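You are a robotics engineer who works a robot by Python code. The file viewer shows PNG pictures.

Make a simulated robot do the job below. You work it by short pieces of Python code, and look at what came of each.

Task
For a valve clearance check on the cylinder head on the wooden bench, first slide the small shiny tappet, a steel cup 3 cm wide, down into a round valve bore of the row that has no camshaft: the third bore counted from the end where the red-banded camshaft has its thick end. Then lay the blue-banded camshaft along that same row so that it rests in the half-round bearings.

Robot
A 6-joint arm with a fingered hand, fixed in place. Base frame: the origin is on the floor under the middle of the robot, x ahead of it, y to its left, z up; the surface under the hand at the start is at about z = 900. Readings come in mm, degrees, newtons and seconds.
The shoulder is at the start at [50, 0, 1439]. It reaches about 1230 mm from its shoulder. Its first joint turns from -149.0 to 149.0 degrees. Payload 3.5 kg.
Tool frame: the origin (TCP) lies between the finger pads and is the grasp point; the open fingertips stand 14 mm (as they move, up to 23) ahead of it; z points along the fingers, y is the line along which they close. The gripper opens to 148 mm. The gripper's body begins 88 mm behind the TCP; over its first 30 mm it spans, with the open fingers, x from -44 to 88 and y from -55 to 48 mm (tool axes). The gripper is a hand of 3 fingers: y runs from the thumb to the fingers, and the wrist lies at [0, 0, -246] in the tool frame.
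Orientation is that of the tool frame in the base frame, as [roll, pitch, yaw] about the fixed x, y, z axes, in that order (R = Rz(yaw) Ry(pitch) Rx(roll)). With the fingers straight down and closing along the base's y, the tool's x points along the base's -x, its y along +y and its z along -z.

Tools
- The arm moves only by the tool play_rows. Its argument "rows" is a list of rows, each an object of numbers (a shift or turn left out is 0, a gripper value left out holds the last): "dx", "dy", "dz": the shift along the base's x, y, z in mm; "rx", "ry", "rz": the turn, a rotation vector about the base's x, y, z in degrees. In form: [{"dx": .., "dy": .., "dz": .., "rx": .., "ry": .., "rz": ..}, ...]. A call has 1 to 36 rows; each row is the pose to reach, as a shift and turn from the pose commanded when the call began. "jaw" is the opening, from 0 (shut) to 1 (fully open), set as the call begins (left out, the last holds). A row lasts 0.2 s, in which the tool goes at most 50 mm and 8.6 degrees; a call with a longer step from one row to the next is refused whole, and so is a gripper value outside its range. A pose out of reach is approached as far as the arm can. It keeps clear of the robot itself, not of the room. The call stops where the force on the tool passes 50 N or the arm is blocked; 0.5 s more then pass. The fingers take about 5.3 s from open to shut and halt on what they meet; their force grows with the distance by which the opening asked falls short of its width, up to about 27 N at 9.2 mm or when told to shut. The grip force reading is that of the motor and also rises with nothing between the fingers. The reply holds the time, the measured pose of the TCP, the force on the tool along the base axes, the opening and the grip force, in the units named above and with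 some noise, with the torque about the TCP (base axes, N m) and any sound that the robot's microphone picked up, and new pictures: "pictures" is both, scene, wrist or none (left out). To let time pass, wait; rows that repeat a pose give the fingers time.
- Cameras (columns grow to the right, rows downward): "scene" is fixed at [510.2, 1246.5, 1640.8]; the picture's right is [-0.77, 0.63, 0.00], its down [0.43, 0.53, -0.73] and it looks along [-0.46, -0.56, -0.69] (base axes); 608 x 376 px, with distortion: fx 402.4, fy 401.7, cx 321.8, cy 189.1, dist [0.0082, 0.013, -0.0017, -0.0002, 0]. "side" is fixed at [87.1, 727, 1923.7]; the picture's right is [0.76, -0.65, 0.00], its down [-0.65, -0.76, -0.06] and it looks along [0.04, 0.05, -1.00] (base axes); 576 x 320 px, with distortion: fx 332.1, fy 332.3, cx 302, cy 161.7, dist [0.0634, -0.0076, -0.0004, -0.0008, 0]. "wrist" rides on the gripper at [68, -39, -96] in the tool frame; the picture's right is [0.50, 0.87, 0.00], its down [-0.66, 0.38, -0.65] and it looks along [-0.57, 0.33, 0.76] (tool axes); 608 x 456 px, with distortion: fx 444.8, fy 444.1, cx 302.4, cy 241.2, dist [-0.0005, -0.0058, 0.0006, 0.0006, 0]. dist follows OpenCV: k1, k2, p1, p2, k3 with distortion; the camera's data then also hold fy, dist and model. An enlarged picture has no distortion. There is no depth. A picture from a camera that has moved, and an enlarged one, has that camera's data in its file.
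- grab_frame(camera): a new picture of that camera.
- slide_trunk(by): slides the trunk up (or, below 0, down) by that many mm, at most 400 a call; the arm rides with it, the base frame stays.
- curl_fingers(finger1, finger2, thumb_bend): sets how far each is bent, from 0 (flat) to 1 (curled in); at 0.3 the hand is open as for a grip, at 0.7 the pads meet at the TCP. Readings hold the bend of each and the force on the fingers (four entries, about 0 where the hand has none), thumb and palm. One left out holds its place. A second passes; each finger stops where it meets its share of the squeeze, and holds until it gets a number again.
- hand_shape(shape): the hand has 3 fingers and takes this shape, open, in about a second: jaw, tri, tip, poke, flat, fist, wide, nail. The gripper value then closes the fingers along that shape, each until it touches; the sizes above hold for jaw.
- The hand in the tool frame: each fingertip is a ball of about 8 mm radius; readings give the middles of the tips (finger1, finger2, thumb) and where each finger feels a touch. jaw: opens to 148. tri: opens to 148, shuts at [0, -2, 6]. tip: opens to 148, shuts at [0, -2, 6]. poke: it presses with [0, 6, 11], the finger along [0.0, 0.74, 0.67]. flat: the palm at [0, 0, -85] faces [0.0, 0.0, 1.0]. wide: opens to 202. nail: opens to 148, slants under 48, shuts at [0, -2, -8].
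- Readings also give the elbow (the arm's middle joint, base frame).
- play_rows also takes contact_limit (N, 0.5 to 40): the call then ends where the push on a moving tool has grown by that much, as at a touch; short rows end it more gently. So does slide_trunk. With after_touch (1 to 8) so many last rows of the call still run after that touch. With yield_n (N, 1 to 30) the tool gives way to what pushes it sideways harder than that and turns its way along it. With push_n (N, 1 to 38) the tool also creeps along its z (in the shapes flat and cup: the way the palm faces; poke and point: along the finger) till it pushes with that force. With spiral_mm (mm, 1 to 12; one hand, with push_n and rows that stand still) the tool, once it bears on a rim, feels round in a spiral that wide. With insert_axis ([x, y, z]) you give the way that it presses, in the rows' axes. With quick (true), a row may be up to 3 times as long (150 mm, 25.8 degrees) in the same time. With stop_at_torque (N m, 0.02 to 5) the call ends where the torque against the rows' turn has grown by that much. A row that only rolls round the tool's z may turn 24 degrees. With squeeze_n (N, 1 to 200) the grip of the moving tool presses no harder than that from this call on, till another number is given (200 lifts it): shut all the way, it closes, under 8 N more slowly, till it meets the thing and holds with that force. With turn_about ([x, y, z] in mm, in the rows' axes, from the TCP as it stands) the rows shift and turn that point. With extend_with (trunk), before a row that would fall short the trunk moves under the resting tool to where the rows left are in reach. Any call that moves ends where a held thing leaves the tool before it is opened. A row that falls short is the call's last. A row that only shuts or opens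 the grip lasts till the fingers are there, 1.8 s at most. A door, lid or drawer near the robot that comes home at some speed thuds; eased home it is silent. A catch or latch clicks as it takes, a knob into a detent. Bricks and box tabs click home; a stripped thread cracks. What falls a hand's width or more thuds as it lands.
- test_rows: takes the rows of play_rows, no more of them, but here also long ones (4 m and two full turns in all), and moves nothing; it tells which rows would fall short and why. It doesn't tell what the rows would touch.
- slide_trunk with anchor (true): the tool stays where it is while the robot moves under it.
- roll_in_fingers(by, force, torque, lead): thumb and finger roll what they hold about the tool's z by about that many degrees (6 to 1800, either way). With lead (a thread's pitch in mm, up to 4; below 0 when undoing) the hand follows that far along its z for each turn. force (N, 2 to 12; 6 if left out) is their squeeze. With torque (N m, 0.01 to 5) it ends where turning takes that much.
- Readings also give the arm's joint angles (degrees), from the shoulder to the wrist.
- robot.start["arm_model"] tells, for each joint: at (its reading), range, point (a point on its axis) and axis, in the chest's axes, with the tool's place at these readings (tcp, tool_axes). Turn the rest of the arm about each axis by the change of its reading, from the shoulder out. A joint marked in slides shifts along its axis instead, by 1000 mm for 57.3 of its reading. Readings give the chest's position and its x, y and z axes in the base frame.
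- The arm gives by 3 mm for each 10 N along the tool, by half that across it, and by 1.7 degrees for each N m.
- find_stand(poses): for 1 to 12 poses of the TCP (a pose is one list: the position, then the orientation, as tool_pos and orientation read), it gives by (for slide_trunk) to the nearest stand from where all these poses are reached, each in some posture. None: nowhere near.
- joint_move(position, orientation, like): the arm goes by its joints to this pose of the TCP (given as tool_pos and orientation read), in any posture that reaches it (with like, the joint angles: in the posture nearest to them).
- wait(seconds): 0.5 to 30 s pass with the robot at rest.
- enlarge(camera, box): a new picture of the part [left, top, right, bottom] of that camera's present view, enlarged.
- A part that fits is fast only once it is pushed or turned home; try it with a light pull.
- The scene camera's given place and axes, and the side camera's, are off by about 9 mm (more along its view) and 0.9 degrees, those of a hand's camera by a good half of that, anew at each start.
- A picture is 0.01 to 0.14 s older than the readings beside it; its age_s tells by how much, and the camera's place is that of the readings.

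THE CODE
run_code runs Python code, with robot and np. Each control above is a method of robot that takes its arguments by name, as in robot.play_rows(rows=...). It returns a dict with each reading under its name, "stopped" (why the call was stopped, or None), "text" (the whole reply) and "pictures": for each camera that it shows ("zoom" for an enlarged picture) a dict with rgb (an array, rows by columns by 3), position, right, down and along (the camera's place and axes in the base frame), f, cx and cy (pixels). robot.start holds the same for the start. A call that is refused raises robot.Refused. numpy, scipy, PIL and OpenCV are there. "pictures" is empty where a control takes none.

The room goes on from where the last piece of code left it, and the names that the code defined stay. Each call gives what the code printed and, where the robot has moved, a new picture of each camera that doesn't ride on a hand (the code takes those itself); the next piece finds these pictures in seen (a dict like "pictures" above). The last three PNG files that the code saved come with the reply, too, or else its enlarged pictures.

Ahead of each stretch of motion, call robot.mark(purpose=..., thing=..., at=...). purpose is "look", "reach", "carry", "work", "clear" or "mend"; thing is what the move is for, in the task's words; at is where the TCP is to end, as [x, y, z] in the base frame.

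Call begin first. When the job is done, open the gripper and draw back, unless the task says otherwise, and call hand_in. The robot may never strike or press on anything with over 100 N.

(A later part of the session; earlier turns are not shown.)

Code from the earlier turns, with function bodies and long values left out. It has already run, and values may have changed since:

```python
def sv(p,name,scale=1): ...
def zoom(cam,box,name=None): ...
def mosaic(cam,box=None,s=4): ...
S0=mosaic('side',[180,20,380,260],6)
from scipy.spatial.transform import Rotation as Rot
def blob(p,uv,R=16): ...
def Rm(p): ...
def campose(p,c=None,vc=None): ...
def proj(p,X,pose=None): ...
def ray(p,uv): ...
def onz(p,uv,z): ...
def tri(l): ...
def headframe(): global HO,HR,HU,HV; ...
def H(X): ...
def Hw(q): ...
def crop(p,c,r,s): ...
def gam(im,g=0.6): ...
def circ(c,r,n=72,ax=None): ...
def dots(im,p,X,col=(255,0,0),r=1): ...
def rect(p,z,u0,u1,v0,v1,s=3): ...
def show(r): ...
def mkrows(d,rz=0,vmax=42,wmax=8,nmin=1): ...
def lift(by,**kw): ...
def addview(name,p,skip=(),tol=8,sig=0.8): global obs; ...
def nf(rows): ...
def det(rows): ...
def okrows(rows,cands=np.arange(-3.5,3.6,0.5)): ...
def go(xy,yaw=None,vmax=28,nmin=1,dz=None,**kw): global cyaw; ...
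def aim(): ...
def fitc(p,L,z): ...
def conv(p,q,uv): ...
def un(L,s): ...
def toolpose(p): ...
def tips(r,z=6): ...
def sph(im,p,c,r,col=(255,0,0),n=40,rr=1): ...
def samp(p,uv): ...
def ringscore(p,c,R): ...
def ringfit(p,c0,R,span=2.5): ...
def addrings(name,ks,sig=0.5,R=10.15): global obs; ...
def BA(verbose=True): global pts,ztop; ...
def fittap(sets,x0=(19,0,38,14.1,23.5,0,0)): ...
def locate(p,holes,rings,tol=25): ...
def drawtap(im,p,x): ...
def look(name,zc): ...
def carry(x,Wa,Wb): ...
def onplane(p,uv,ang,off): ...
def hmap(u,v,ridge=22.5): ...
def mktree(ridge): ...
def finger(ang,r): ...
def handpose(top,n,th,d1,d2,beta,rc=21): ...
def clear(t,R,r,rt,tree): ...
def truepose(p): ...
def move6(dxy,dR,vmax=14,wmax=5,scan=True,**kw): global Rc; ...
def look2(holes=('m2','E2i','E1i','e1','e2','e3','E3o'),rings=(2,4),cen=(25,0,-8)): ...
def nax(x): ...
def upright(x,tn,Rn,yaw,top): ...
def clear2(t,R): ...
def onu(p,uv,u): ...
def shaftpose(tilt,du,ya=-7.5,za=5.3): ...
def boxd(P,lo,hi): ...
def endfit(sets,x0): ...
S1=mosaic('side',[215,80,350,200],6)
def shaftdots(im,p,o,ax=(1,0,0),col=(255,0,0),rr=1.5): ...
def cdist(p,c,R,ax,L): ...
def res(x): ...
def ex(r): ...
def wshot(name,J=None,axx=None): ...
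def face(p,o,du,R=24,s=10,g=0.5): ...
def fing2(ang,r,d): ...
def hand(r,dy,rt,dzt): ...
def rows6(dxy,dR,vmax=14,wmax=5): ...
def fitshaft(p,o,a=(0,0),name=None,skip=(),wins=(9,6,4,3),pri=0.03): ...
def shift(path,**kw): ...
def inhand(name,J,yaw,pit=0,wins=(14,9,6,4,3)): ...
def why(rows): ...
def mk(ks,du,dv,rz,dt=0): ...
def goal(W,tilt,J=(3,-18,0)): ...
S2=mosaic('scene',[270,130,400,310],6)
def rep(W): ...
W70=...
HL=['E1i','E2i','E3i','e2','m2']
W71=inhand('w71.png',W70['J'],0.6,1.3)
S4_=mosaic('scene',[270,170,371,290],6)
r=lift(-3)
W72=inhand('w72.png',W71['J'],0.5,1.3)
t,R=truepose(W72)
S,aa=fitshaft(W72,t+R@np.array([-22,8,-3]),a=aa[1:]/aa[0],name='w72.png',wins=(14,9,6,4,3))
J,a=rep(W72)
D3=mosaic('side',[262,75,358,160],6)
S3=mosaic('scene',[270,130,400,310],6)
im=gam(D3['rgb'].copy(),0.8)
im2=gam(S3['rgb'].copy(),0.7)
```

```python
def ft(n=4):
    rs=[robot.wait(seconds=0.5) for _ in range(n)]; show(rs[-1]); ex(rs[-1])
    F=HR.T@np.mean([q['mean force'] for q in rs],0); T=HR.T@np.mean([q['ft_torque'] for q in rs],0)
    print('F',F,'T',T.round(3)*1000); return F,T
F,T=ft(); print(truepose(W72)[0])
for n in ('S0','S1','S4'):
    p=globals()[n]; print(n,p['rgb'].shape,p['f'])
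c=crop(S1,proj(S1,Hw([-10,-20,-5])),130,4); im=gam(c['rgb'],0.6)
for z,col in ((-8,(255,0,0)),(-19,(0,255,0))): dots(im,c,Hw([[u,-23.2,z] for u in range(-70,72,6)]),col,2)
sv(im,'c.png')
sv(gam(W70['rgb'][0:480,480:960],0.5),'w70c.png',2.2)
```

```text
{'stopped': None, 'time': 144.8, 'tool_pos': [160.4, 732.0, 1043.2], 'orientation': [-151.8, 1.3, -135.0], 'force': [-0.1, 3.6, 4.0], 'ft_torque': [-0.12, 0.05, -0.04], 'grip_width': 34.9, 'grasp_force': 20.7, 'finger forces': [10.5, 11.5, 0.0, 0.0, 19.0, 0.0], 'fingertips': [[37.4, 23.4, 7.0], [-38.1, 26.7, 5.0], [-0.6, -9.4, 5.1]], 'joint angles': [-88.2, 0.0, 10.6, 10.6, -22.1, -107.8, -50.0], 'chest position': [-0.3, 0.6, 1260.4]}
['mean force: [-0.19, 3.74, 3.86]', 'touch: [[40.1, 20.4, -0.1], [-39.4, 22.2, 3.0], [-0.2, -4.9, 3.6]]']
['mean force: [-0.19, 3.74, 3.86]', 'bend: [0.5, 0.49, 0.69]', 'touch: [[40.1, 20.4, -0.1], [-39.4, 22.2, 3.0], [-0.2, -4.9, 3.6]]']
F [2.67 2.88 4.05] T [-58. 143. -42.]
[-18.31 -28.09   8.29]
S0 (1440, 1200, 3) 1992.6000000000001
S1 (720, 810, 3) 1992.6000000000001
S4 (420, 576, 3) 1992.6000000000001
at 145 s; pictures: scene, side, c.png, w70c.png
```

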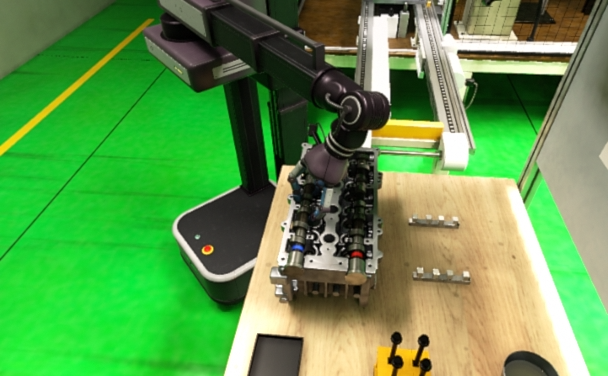

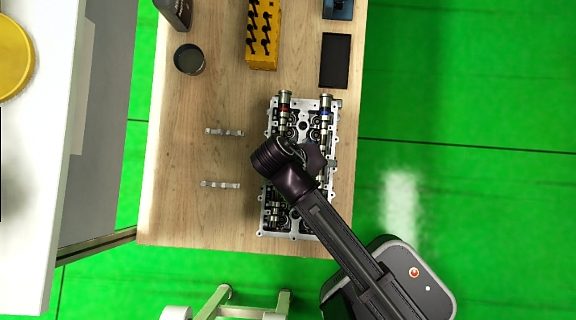

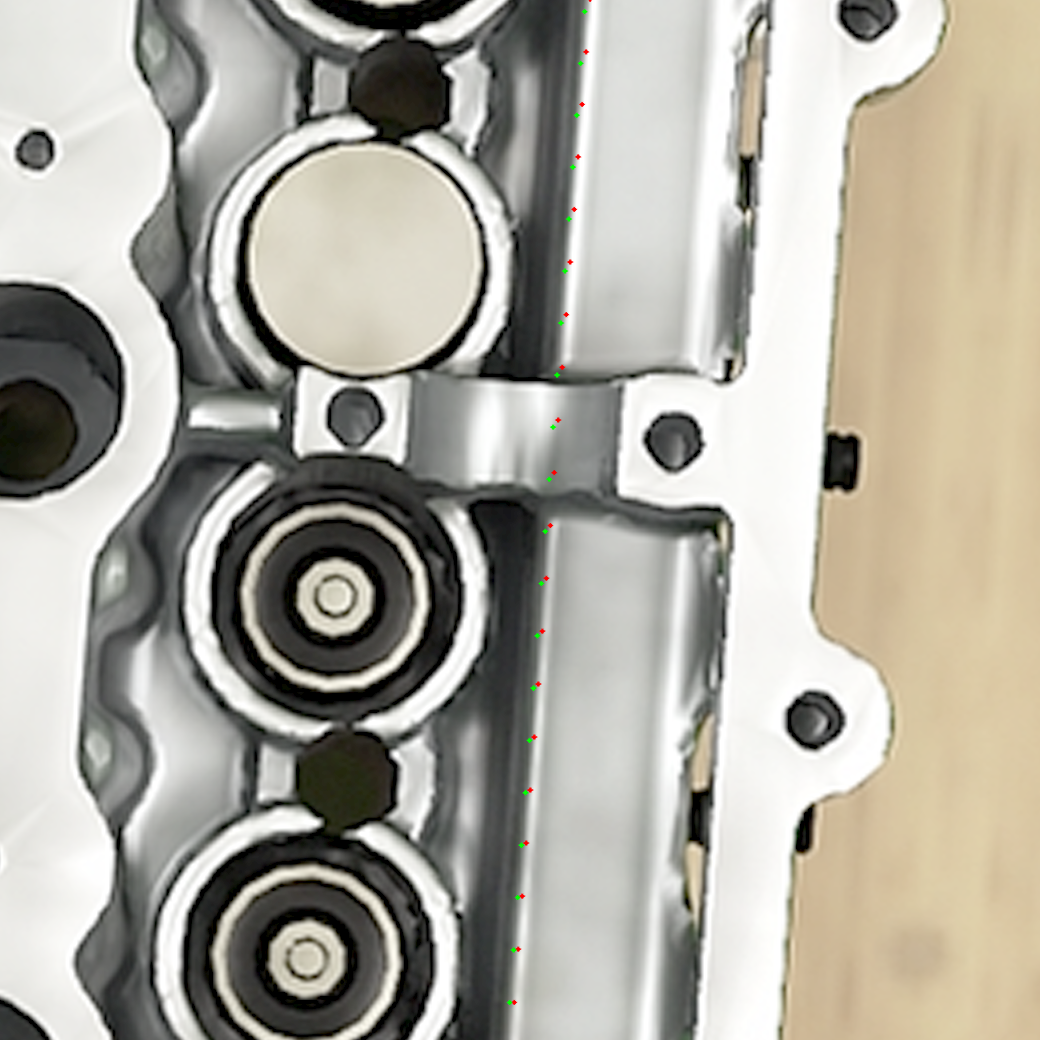

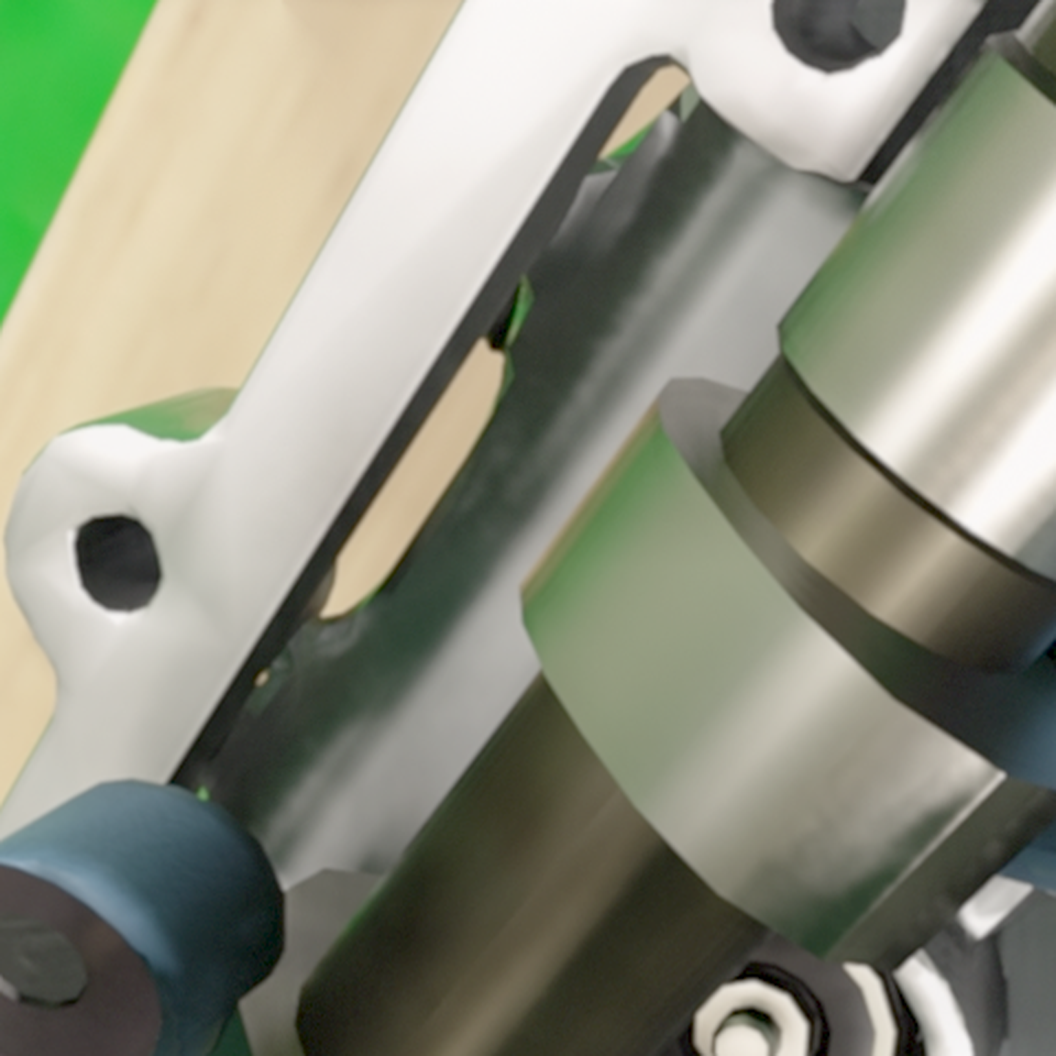

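```python
sv(rect(S0,0,-235,-130,-70,140,5),'d1b.png')
c=crop(S3,proj(S3,Hw([158,-20,-5])),90,5); im=gam(c['rgb'],0.6); shaftdots(im,c,J,a,rr=1.5)
c2=crop(S2,proj(S3,Hw([158,-20,-5])),90,5); im2=gam(c2['rgb'],0.6); dots(im2,c2,Hw(circ([153.5,-18,0],16,40,[1,0,0])),(255,0,0),1.5);dots(im2,c2,Hw(circ([160,-18,0],19,40,[1,0,0])),(0,255,0),1.5)
c3=crop(S3,proj(S3,Hw([158,94,-5])),90,5); im3=gam(c3['rgb'],0.6); shaftdots(im3,c3,[6.3,93.8,0],rr=1.5)
c4=crop(S3,proj(S3,Hw([-200,-18,5])),90,5); im4=gam(c4['rgb'],0.6); shaftdots(im4,c4,J,a,rr=1.5)
sv(np.vstack([np.hstack([im,im2]),np.hstack([im3,im4])]),'c.png',0.85)
```

```text
at 145 s; pictures: d1b.png, c.png
```

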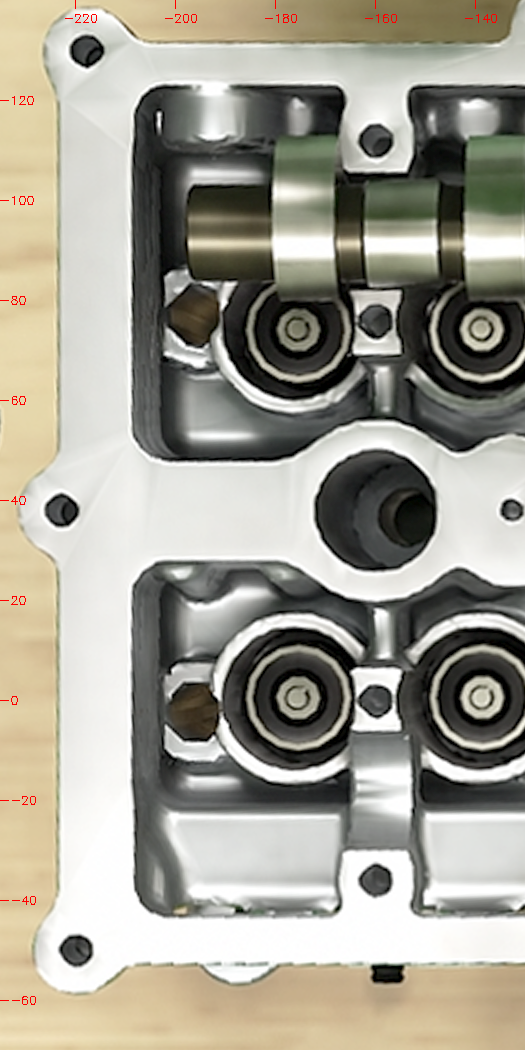

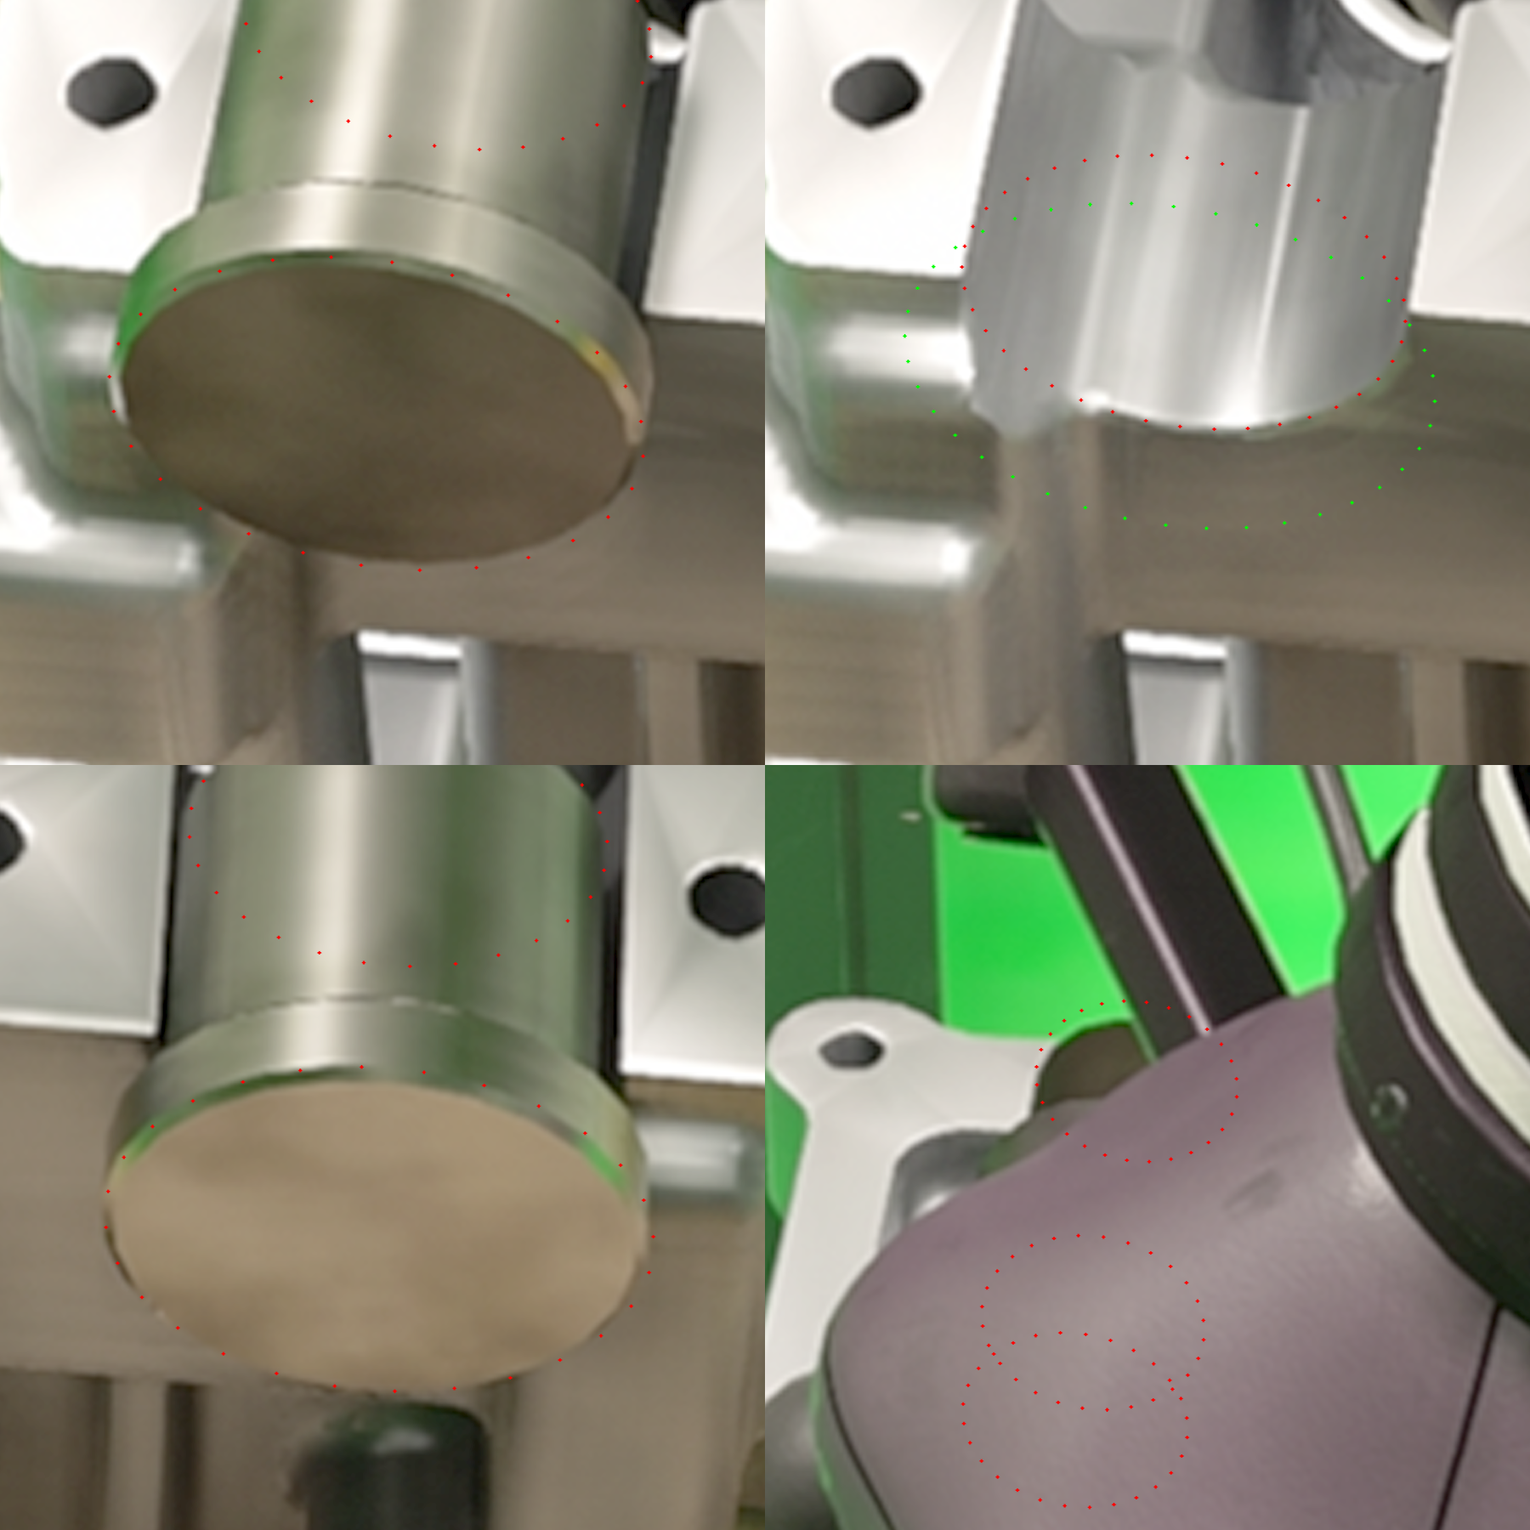

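```python
r=show(robot.curl_fingers(thumb_bend=0.6)); ex(r)
def look(name,J0,yaw=0,pit=0):
    W=mosaic('wrist',None,2); locate(W,['E0o','E1i','E2i','E3i','e2','m2','m3'],[4]); t,R=truepose(W)
    S,aa=fitshaft(W,np.array(J0,float),a=np.radians([yaw,pit]),name=name,wins=(18,12,8,6,4,3)); W['J']=R.T@(S-t); W['a']=R.T@aa; rep(W); print('TCP',t); return W
W73=look('w73.png',[3.8,-20,4.5],0.5,-0.8)
S5_=mosaic('scene',[270,130,400,310],6); im2=gam(S5_['rgb'].copy(),0.7); shaftdots(im2,S5_,[3.8,-18,0],rr=1); sv(im2,'s5.png',1.2)
```

```text
{'stopped': None, 'time': 145.8, 'tool_pos': [159.4, 735.4, 1041.9], 'orientation': [-152.2, 1.4, -134.5], 'force': [-1.3, 8.8, -2.5], 'ft_torque': [-0.2, 0.33, -0.03], 'grip_width': 46.4, 'grasp_force': 7.3, 'finger forces': [7.3, 7.8, 0.1, 0.0, 0.1, 0.0], 'fingertips': [[39.2, 21.3, 5.0], [-39.8, 19.0, 5.2], [-0.2, -26.5, 4.9]], 'joint angles': [-88.2, 0.0, 10.7, 10.6, -21.9, -107.5, -50.2], 'chest position': [1.1, 0.9, 1260.6]}
['mean force: [-1.28, 5.69, -1.34]', 'touch: [[57.7, 29.9, -9.7], [-41.0, 13.7, 2.4], -]']
['mean force: [-1.28, 5.69, -1.34]', 'bend: [0.51, 0.51, 0.59]', 'touch: [[57.7, 29.9, -9.7], [-41.0, 13.7, 2.4], -]']
{'E1i': 0.6, 'E2i': 0.4, 'e2': 0.3, 'm2': 0.4, 'ring4': 0.2} [-0.83  0.06 -0.94 -0.03 -0.05 -0.02]
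n 24 med 0.63 J [  3.71 -19.89   2.68] yaw,pitch [1.56 2.3 ] in tool [-20.5    7.01   1.13] [ 0.65 -1.4 ]
J [  3.71 -19.89   2.68] yaw,pitch [1.55 2.3 ] thin [-159.1   -24.31   -3.85] thick [140.55 -16.18   8.17] tips [[-55.8, -9.4, -8.8], [23.2, -11.1, -6.1], [-16.7, -51.4, 14.5]]
TCP [-16.85 -25.68   6.47]
at 146 s; pictures: scene, side, w73.png, s5.png
```

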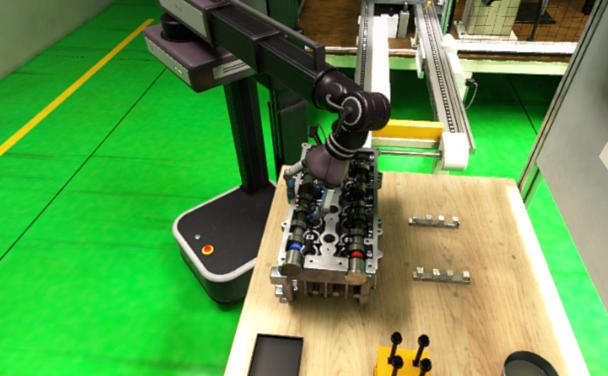

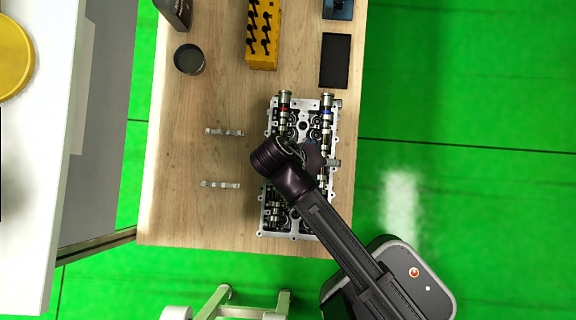

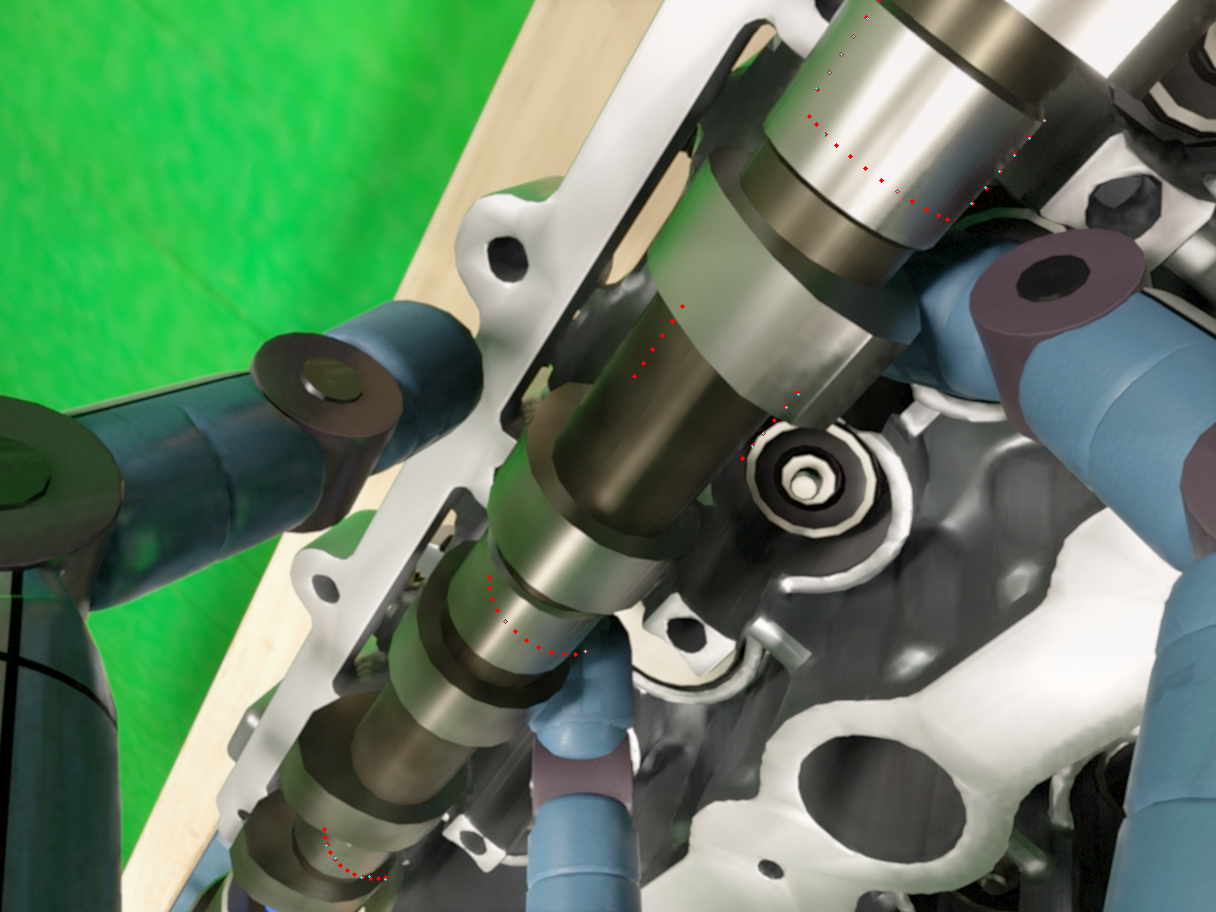

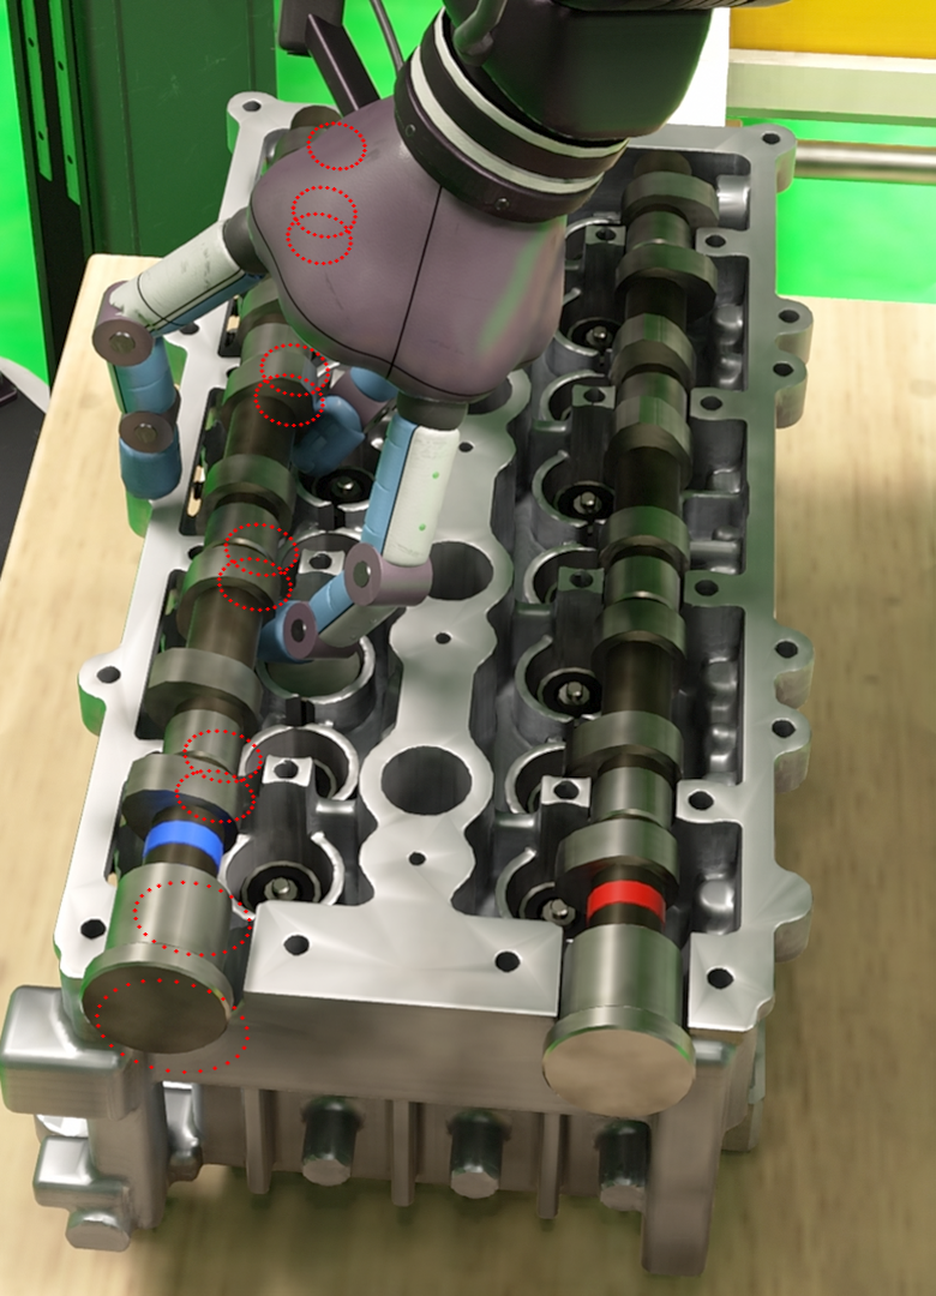

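```python
t,R=truepose(W73)
for J0,y,p_ in (([4,-24,9],0.5,-0.3),([4.5,-23.5,8],0.8,-0.5)):
    S,aa=fitshaft(W73,np.array(J0,float),a=np.radians([y,p_]),name='w73.png',wins=(18,12,8,6,4,3))
W73['J']=R.T@(S-t); W73['a']=R.T@aa; J,a=rep(W73)
print(t+R@np.array([57.7,29.9,-9.7]), t+R@np.array([-41,13.7,2.4]))
```

```text
n 55 med 0.42 J [  5.24 -22.54   9.63] yaw,pitch [ 0.24 -0.42] in tool [-22.17   1.43  -3.74] [0.76 1.62]
n 56 med 0.35 J [  5.21 -22.52   9.67] yaw,pitch [ 0.24 -0.44] in tool [-22.15   1.42  -3.79] [0.77 1.63]
J [  5.21 -22.52   9.67] yaw,pitch [ 0.24 -0.44] thin [-157.78  -23.21   10.93] thick [142.2  -21.94   8.61] tips [[-55.8, -9.4, -8.8], [23.2, -11.1, -6.1], [-16.7, -51.4, 14.5]]
[-74.58   4.96  -0.32] [ 24.28 -14.46  -1.09]
at 146 s; pictures: w73.png
```

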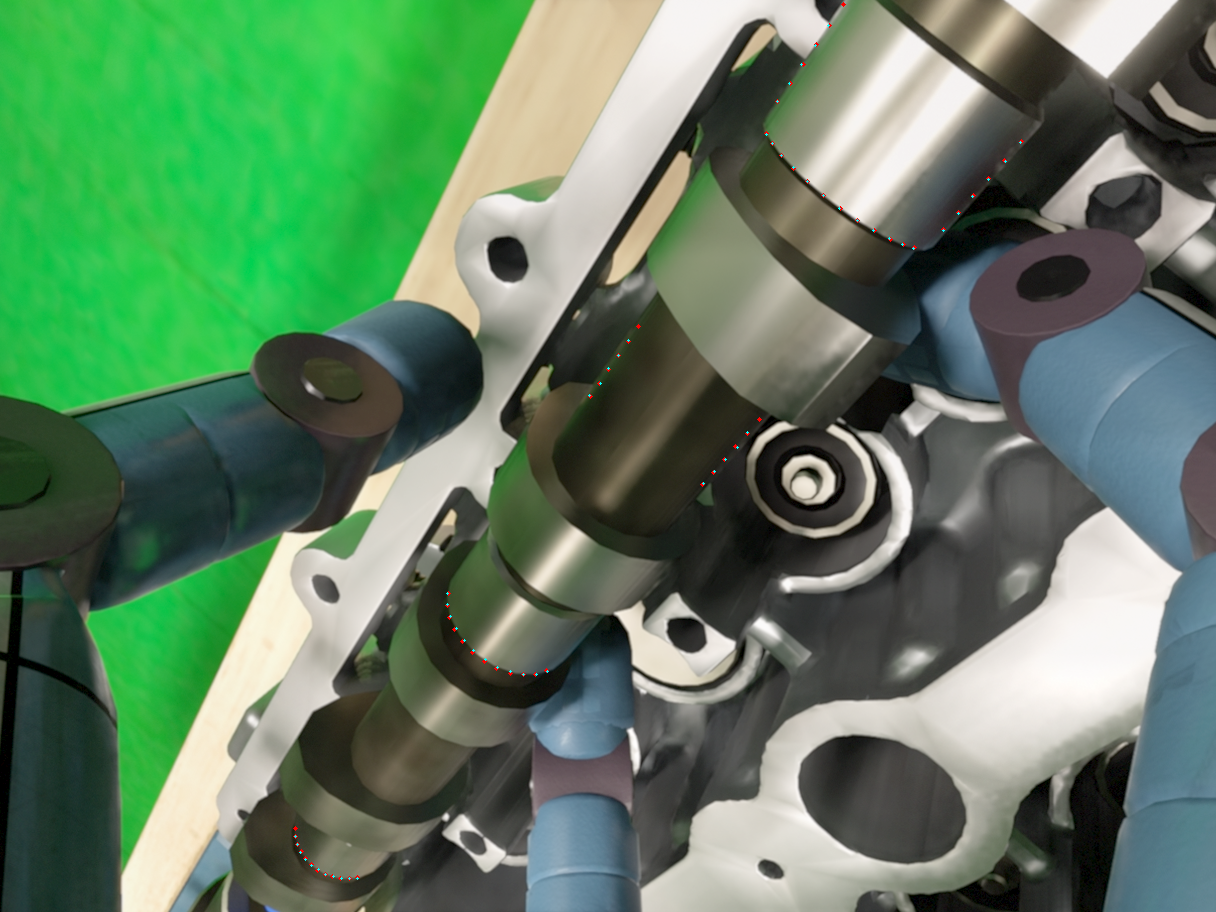

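```python
r=shift([(0.3,1.5),(0.6,3.8),(0.8,6.2),(0.8,8.3),(0.8,9.5)])
W74=look('w74.png',[5,-19.8,6.5],0.2,-0.4)
```

```text
ok [-2.5 -2.  -1.5 -1.  -0.5  0.   0.5  1.   1.5  2.   2.5] dz 0.0 rows 5
{'stopped': None, 'time': 147.6, 'tool_pos': [155.3, 736.3, 1041.3], 'orientation': [-152.2, 1.3, -134.5], 'force': [1.1, -1.6, 3.5], 'ft_torque': [0.05, 0.02, 0.08], 'grip_width': 51.1, 'grasp_force': 2.4, 'finger forces': [1.9, 2.2, 0.1, 0.1, 0.0, 0.0], 'fingertips': [[38.1, 28.9, 8.2], [-39.7, 27.0, 7.6], [-0.3, -25.0, 6.1]], 'joint angles': [-88.6, 0.0, 10.7, 10.7, -21.8, -107.7, -49.9], 'chest position': [-0.1, 1.3, 1257.9]}
['touch: [[48.8, 42.1, -15.7], [-37.8, 32.1, 17.1], -]', "joints allow a turn about the tool's z of: [220.0, -120.0]"]
['bend: [0.48, 0.48, 0.6]', 'touch: [[48.8, 42.1, -15.7], [-37.8, 32.1, 17.1], -]']
{'E0o': 0.9, 'E2i': 0.3, 'E3i': 0.8, 'e2': 0.6, 'm2': 0.2, 'm3': 0.3, 'ring4': 0.3} [-2.62 -1.73 -0.43  0.05 -0.06  0.03]
n 34 med 0.77 J [  8.4  -21.62   5.79] yaw,pitch [-0.07  2.82] in tool [-27.74   0.54   0.31] [-1.08 -1.2 ]
J [  8.4  -21.62   5.79] yaw,pitch [-0.07  2.82] thin [-154.4   -21.43   -2.22] thick [145.24 -21.78  12.52] tips [[-57.1, -0.6, -15.9], [20.7, -1.6, -12.8], [-19.0, -47.1, 12.0]]
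TCP [-19.35 -22.11   5.7 ]
at 148 s; pictures: scene, side, w74.png
```

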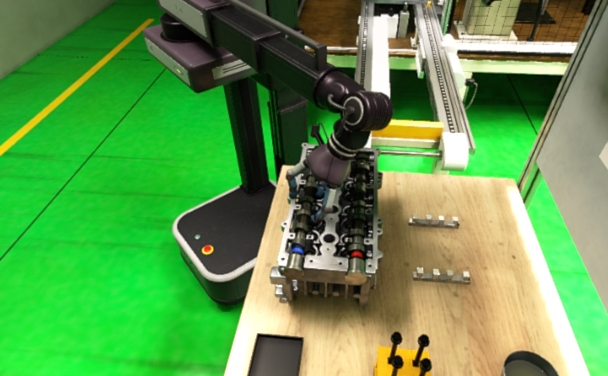

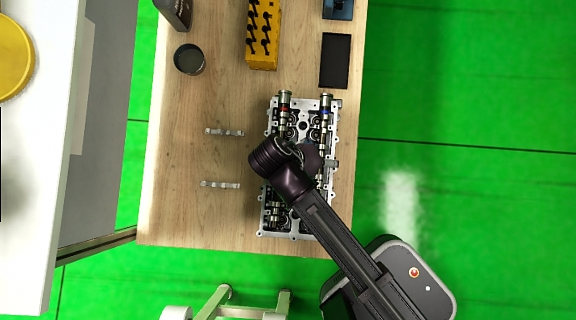

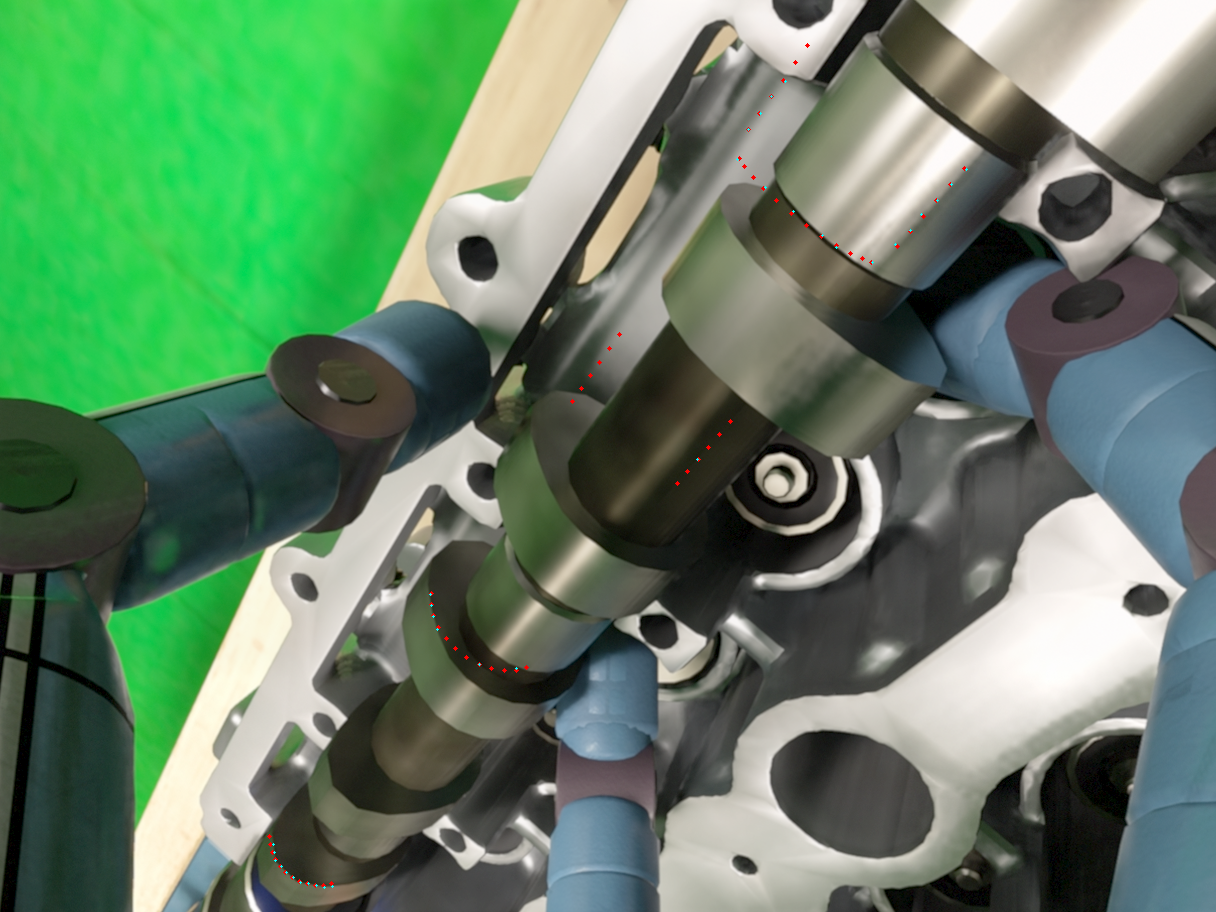

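```python
t,R=truepose(W74)
for J0,y,p_ in (([5,-17.5,1],0,0),([5,-17.5,5],0,-0.5),([5,-17.5,3],0,-0.5)):
    S,aa=fitshaft(W74,np.array(J0,float),a=np.radians([y,p_]),name='w74.png',wins=(18,12,8,6,4,3))
W74['J']=R.T@(S-t); W74['a']=R.T@aa; J,a=rep(W74)
print(t+R@np.array([48.8,42.1,-15.7]), t+R@np.array([-37.8,32.1,17.1]))
S6_=mosaic('scene',[270,130,400,310],6); im2=gam(S6_['rgb'].copy(),0.7); shaftdots(im2,S6_,[J[0],-18,0],rr=1); sv(im2,'s5.png',1.2)
```

```text
n 44 med 0.4 J [  3.47 -17.17   5.51] yaw,pitch [-0.69 -2.4 ] in tool [-22.83   4.57  -1.63] [0.81 3.69]
n 45 med 0.5 J [  5.59 -16.75   4.47] yaw,pitch [-0.39 -2.73] in tool [-24.93   5.44  -0.86] [1.23 3.85]
n 44 med 0.41 J [  3.49 -17.17   5.49] yaw,pitch [-0.68 -2.4 ] in tool [-22.85   4.58  -1.61] [0.81 3.69]
J [  3.49 -17.17   5.49] yaw,pitch [-0.68 -2.39] thin [-159.36  -15.24   12.3 ] thick [140.36 -18.8   -0.23] tips [[-57.1, -0.6, -15.9], [20.7, -1.6, -12.8], [-19.0, -47.1, 12.0]]
[-68.26  22.18  -1.13] [ 18.99  -1.49 -23.57]
at 148 s; pictures: w74.png, s5.png
```

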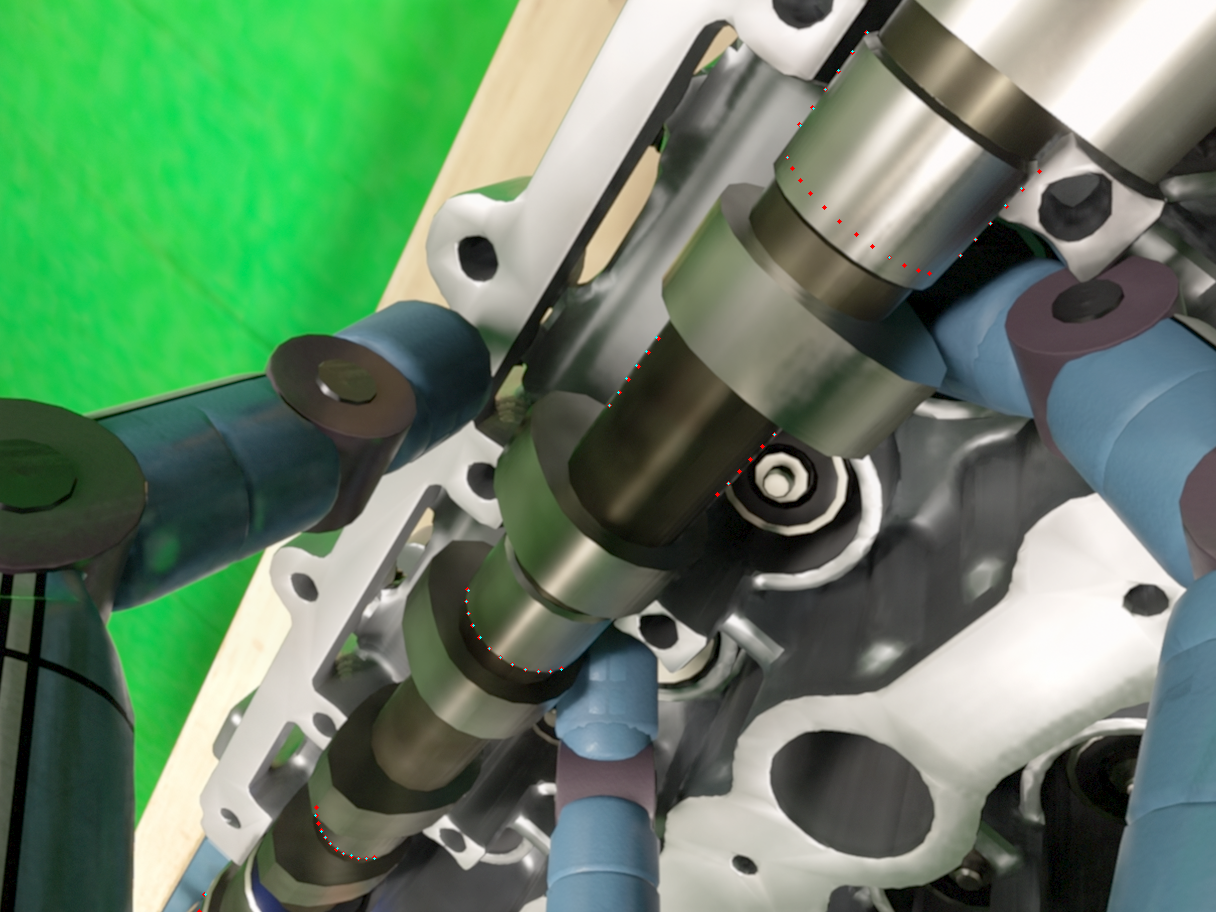

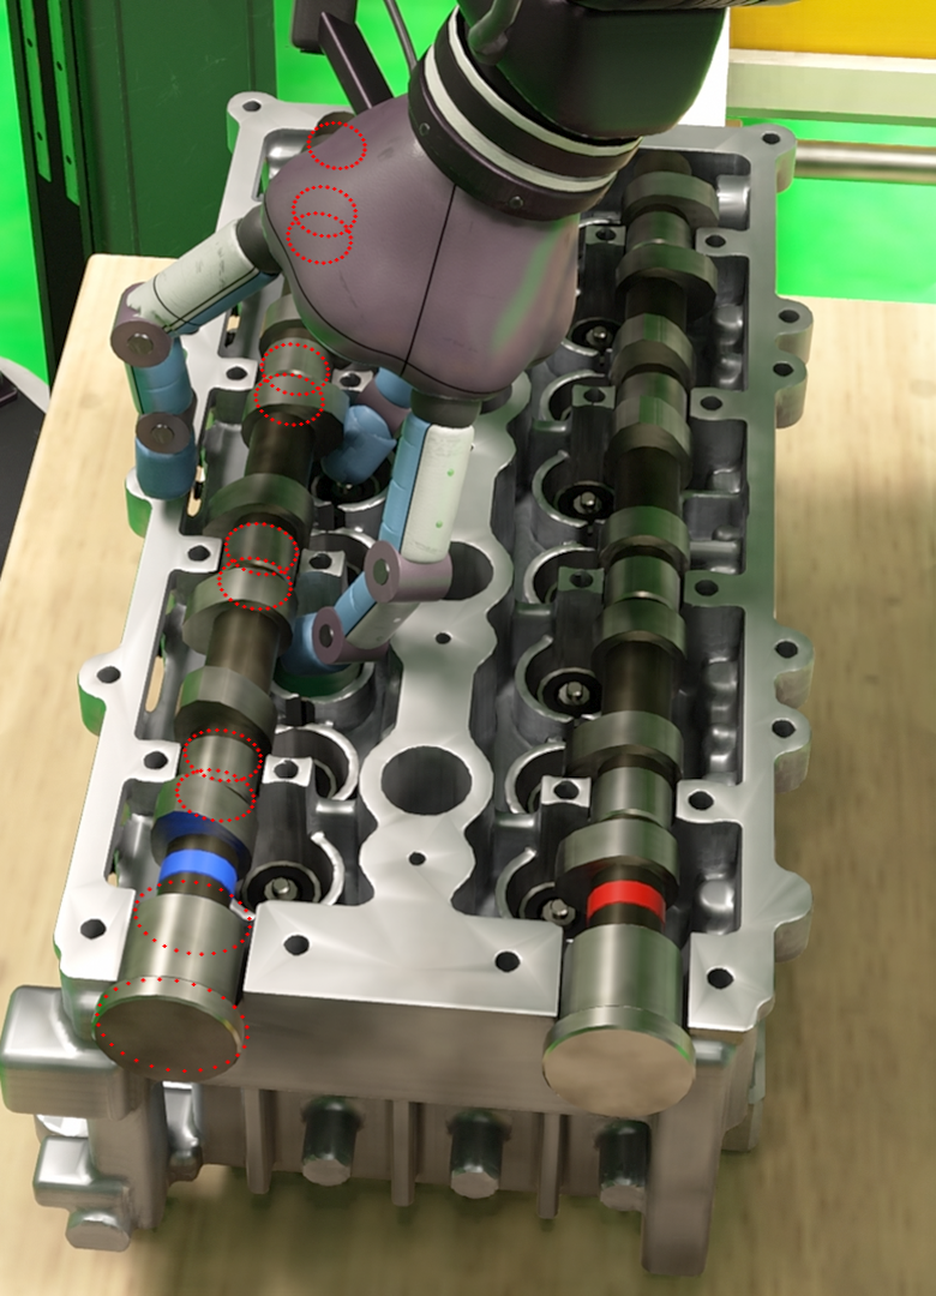

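```python
import io,contextlib
def best(W,Js,pits=(0,-0.7),name=None):
    out=[]
    for J0 in Js:
        for p_ in pits:
            b=io.StringIO()
            with contextlib.redirect_stdout(b): S,aa=fitshaft(W,np.array(J0,float),a=np.radians([0,p_]),wins=(12,8,6,4,3),pri=0.01)
            n=int(b.getvalue().split()[1]); out.append((n,S,aa))
    out.sort(key=lambda q:-q[0]); print([(q[0],q[1].round(1).tolist()) for q in out[:4]])
    S,aa=fitshaft(W,out[0][1],a=out[0][2][1:],name=name,wins=(4,3,3)); t,R=truepose(W); W['J']=R.T@(S-t); W['a']=R.T@aa; return rep(W)
J,a=best(W74,[[u,-18,z] for u in (4.5,6,7.5) for z in (0,2.5)],name='w74.png')
D4=mosaic('side',[262,75,358,160],6); c=crop(D4,proj(D4,Hw([100,-18,0])),200,2.5); im=gam(c['rgb'],0.8); shaftdots(im,c,J,a,rr=1.2)
c4=crop(S6_,proj(S6_,Hw([-200,-18,5])),50,5); im4=gam(c4['rgb'],0.6); shaftdots(im4,c4,J,a,rr=1.5)
c3=crop(S6_,proj(S6_,Hw([158,-18,0])),100,2.5); im3=gam(c3['rgb'],0.6); shaftdots(im3,c3,J,a,rr=1.2)
sv(np.hstack([im,np.vstack([im4,im3])]),'c.png')
```

```text
[(49, [6.6, -17.4, 2.9]), (48, [6.6, -17.4, 2.9]), (48, [6.6, -17.4, 2.9]), (47, [8.5, -18.2, -0.4])]
n 49 med 0.47 J [  6.64 -17.38   2.85] yaw,pitch [-0.54 -1.69] in tool [-25.95   5.65   0.89] [0.61 3.  ]
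J [  6.64 -17.38   2.85] yaw,pitch [-0.54 -1.69] thin [-156.28  -15.84    7.65] thick [143.58 -18.67  -1.19] tips [[-57.1, -0.6, -15.9], [20.7, -1.6, -12.8], [-19.0, -47.1, 12.0]]
at 148 s; pictures: w74.png, c.png
```

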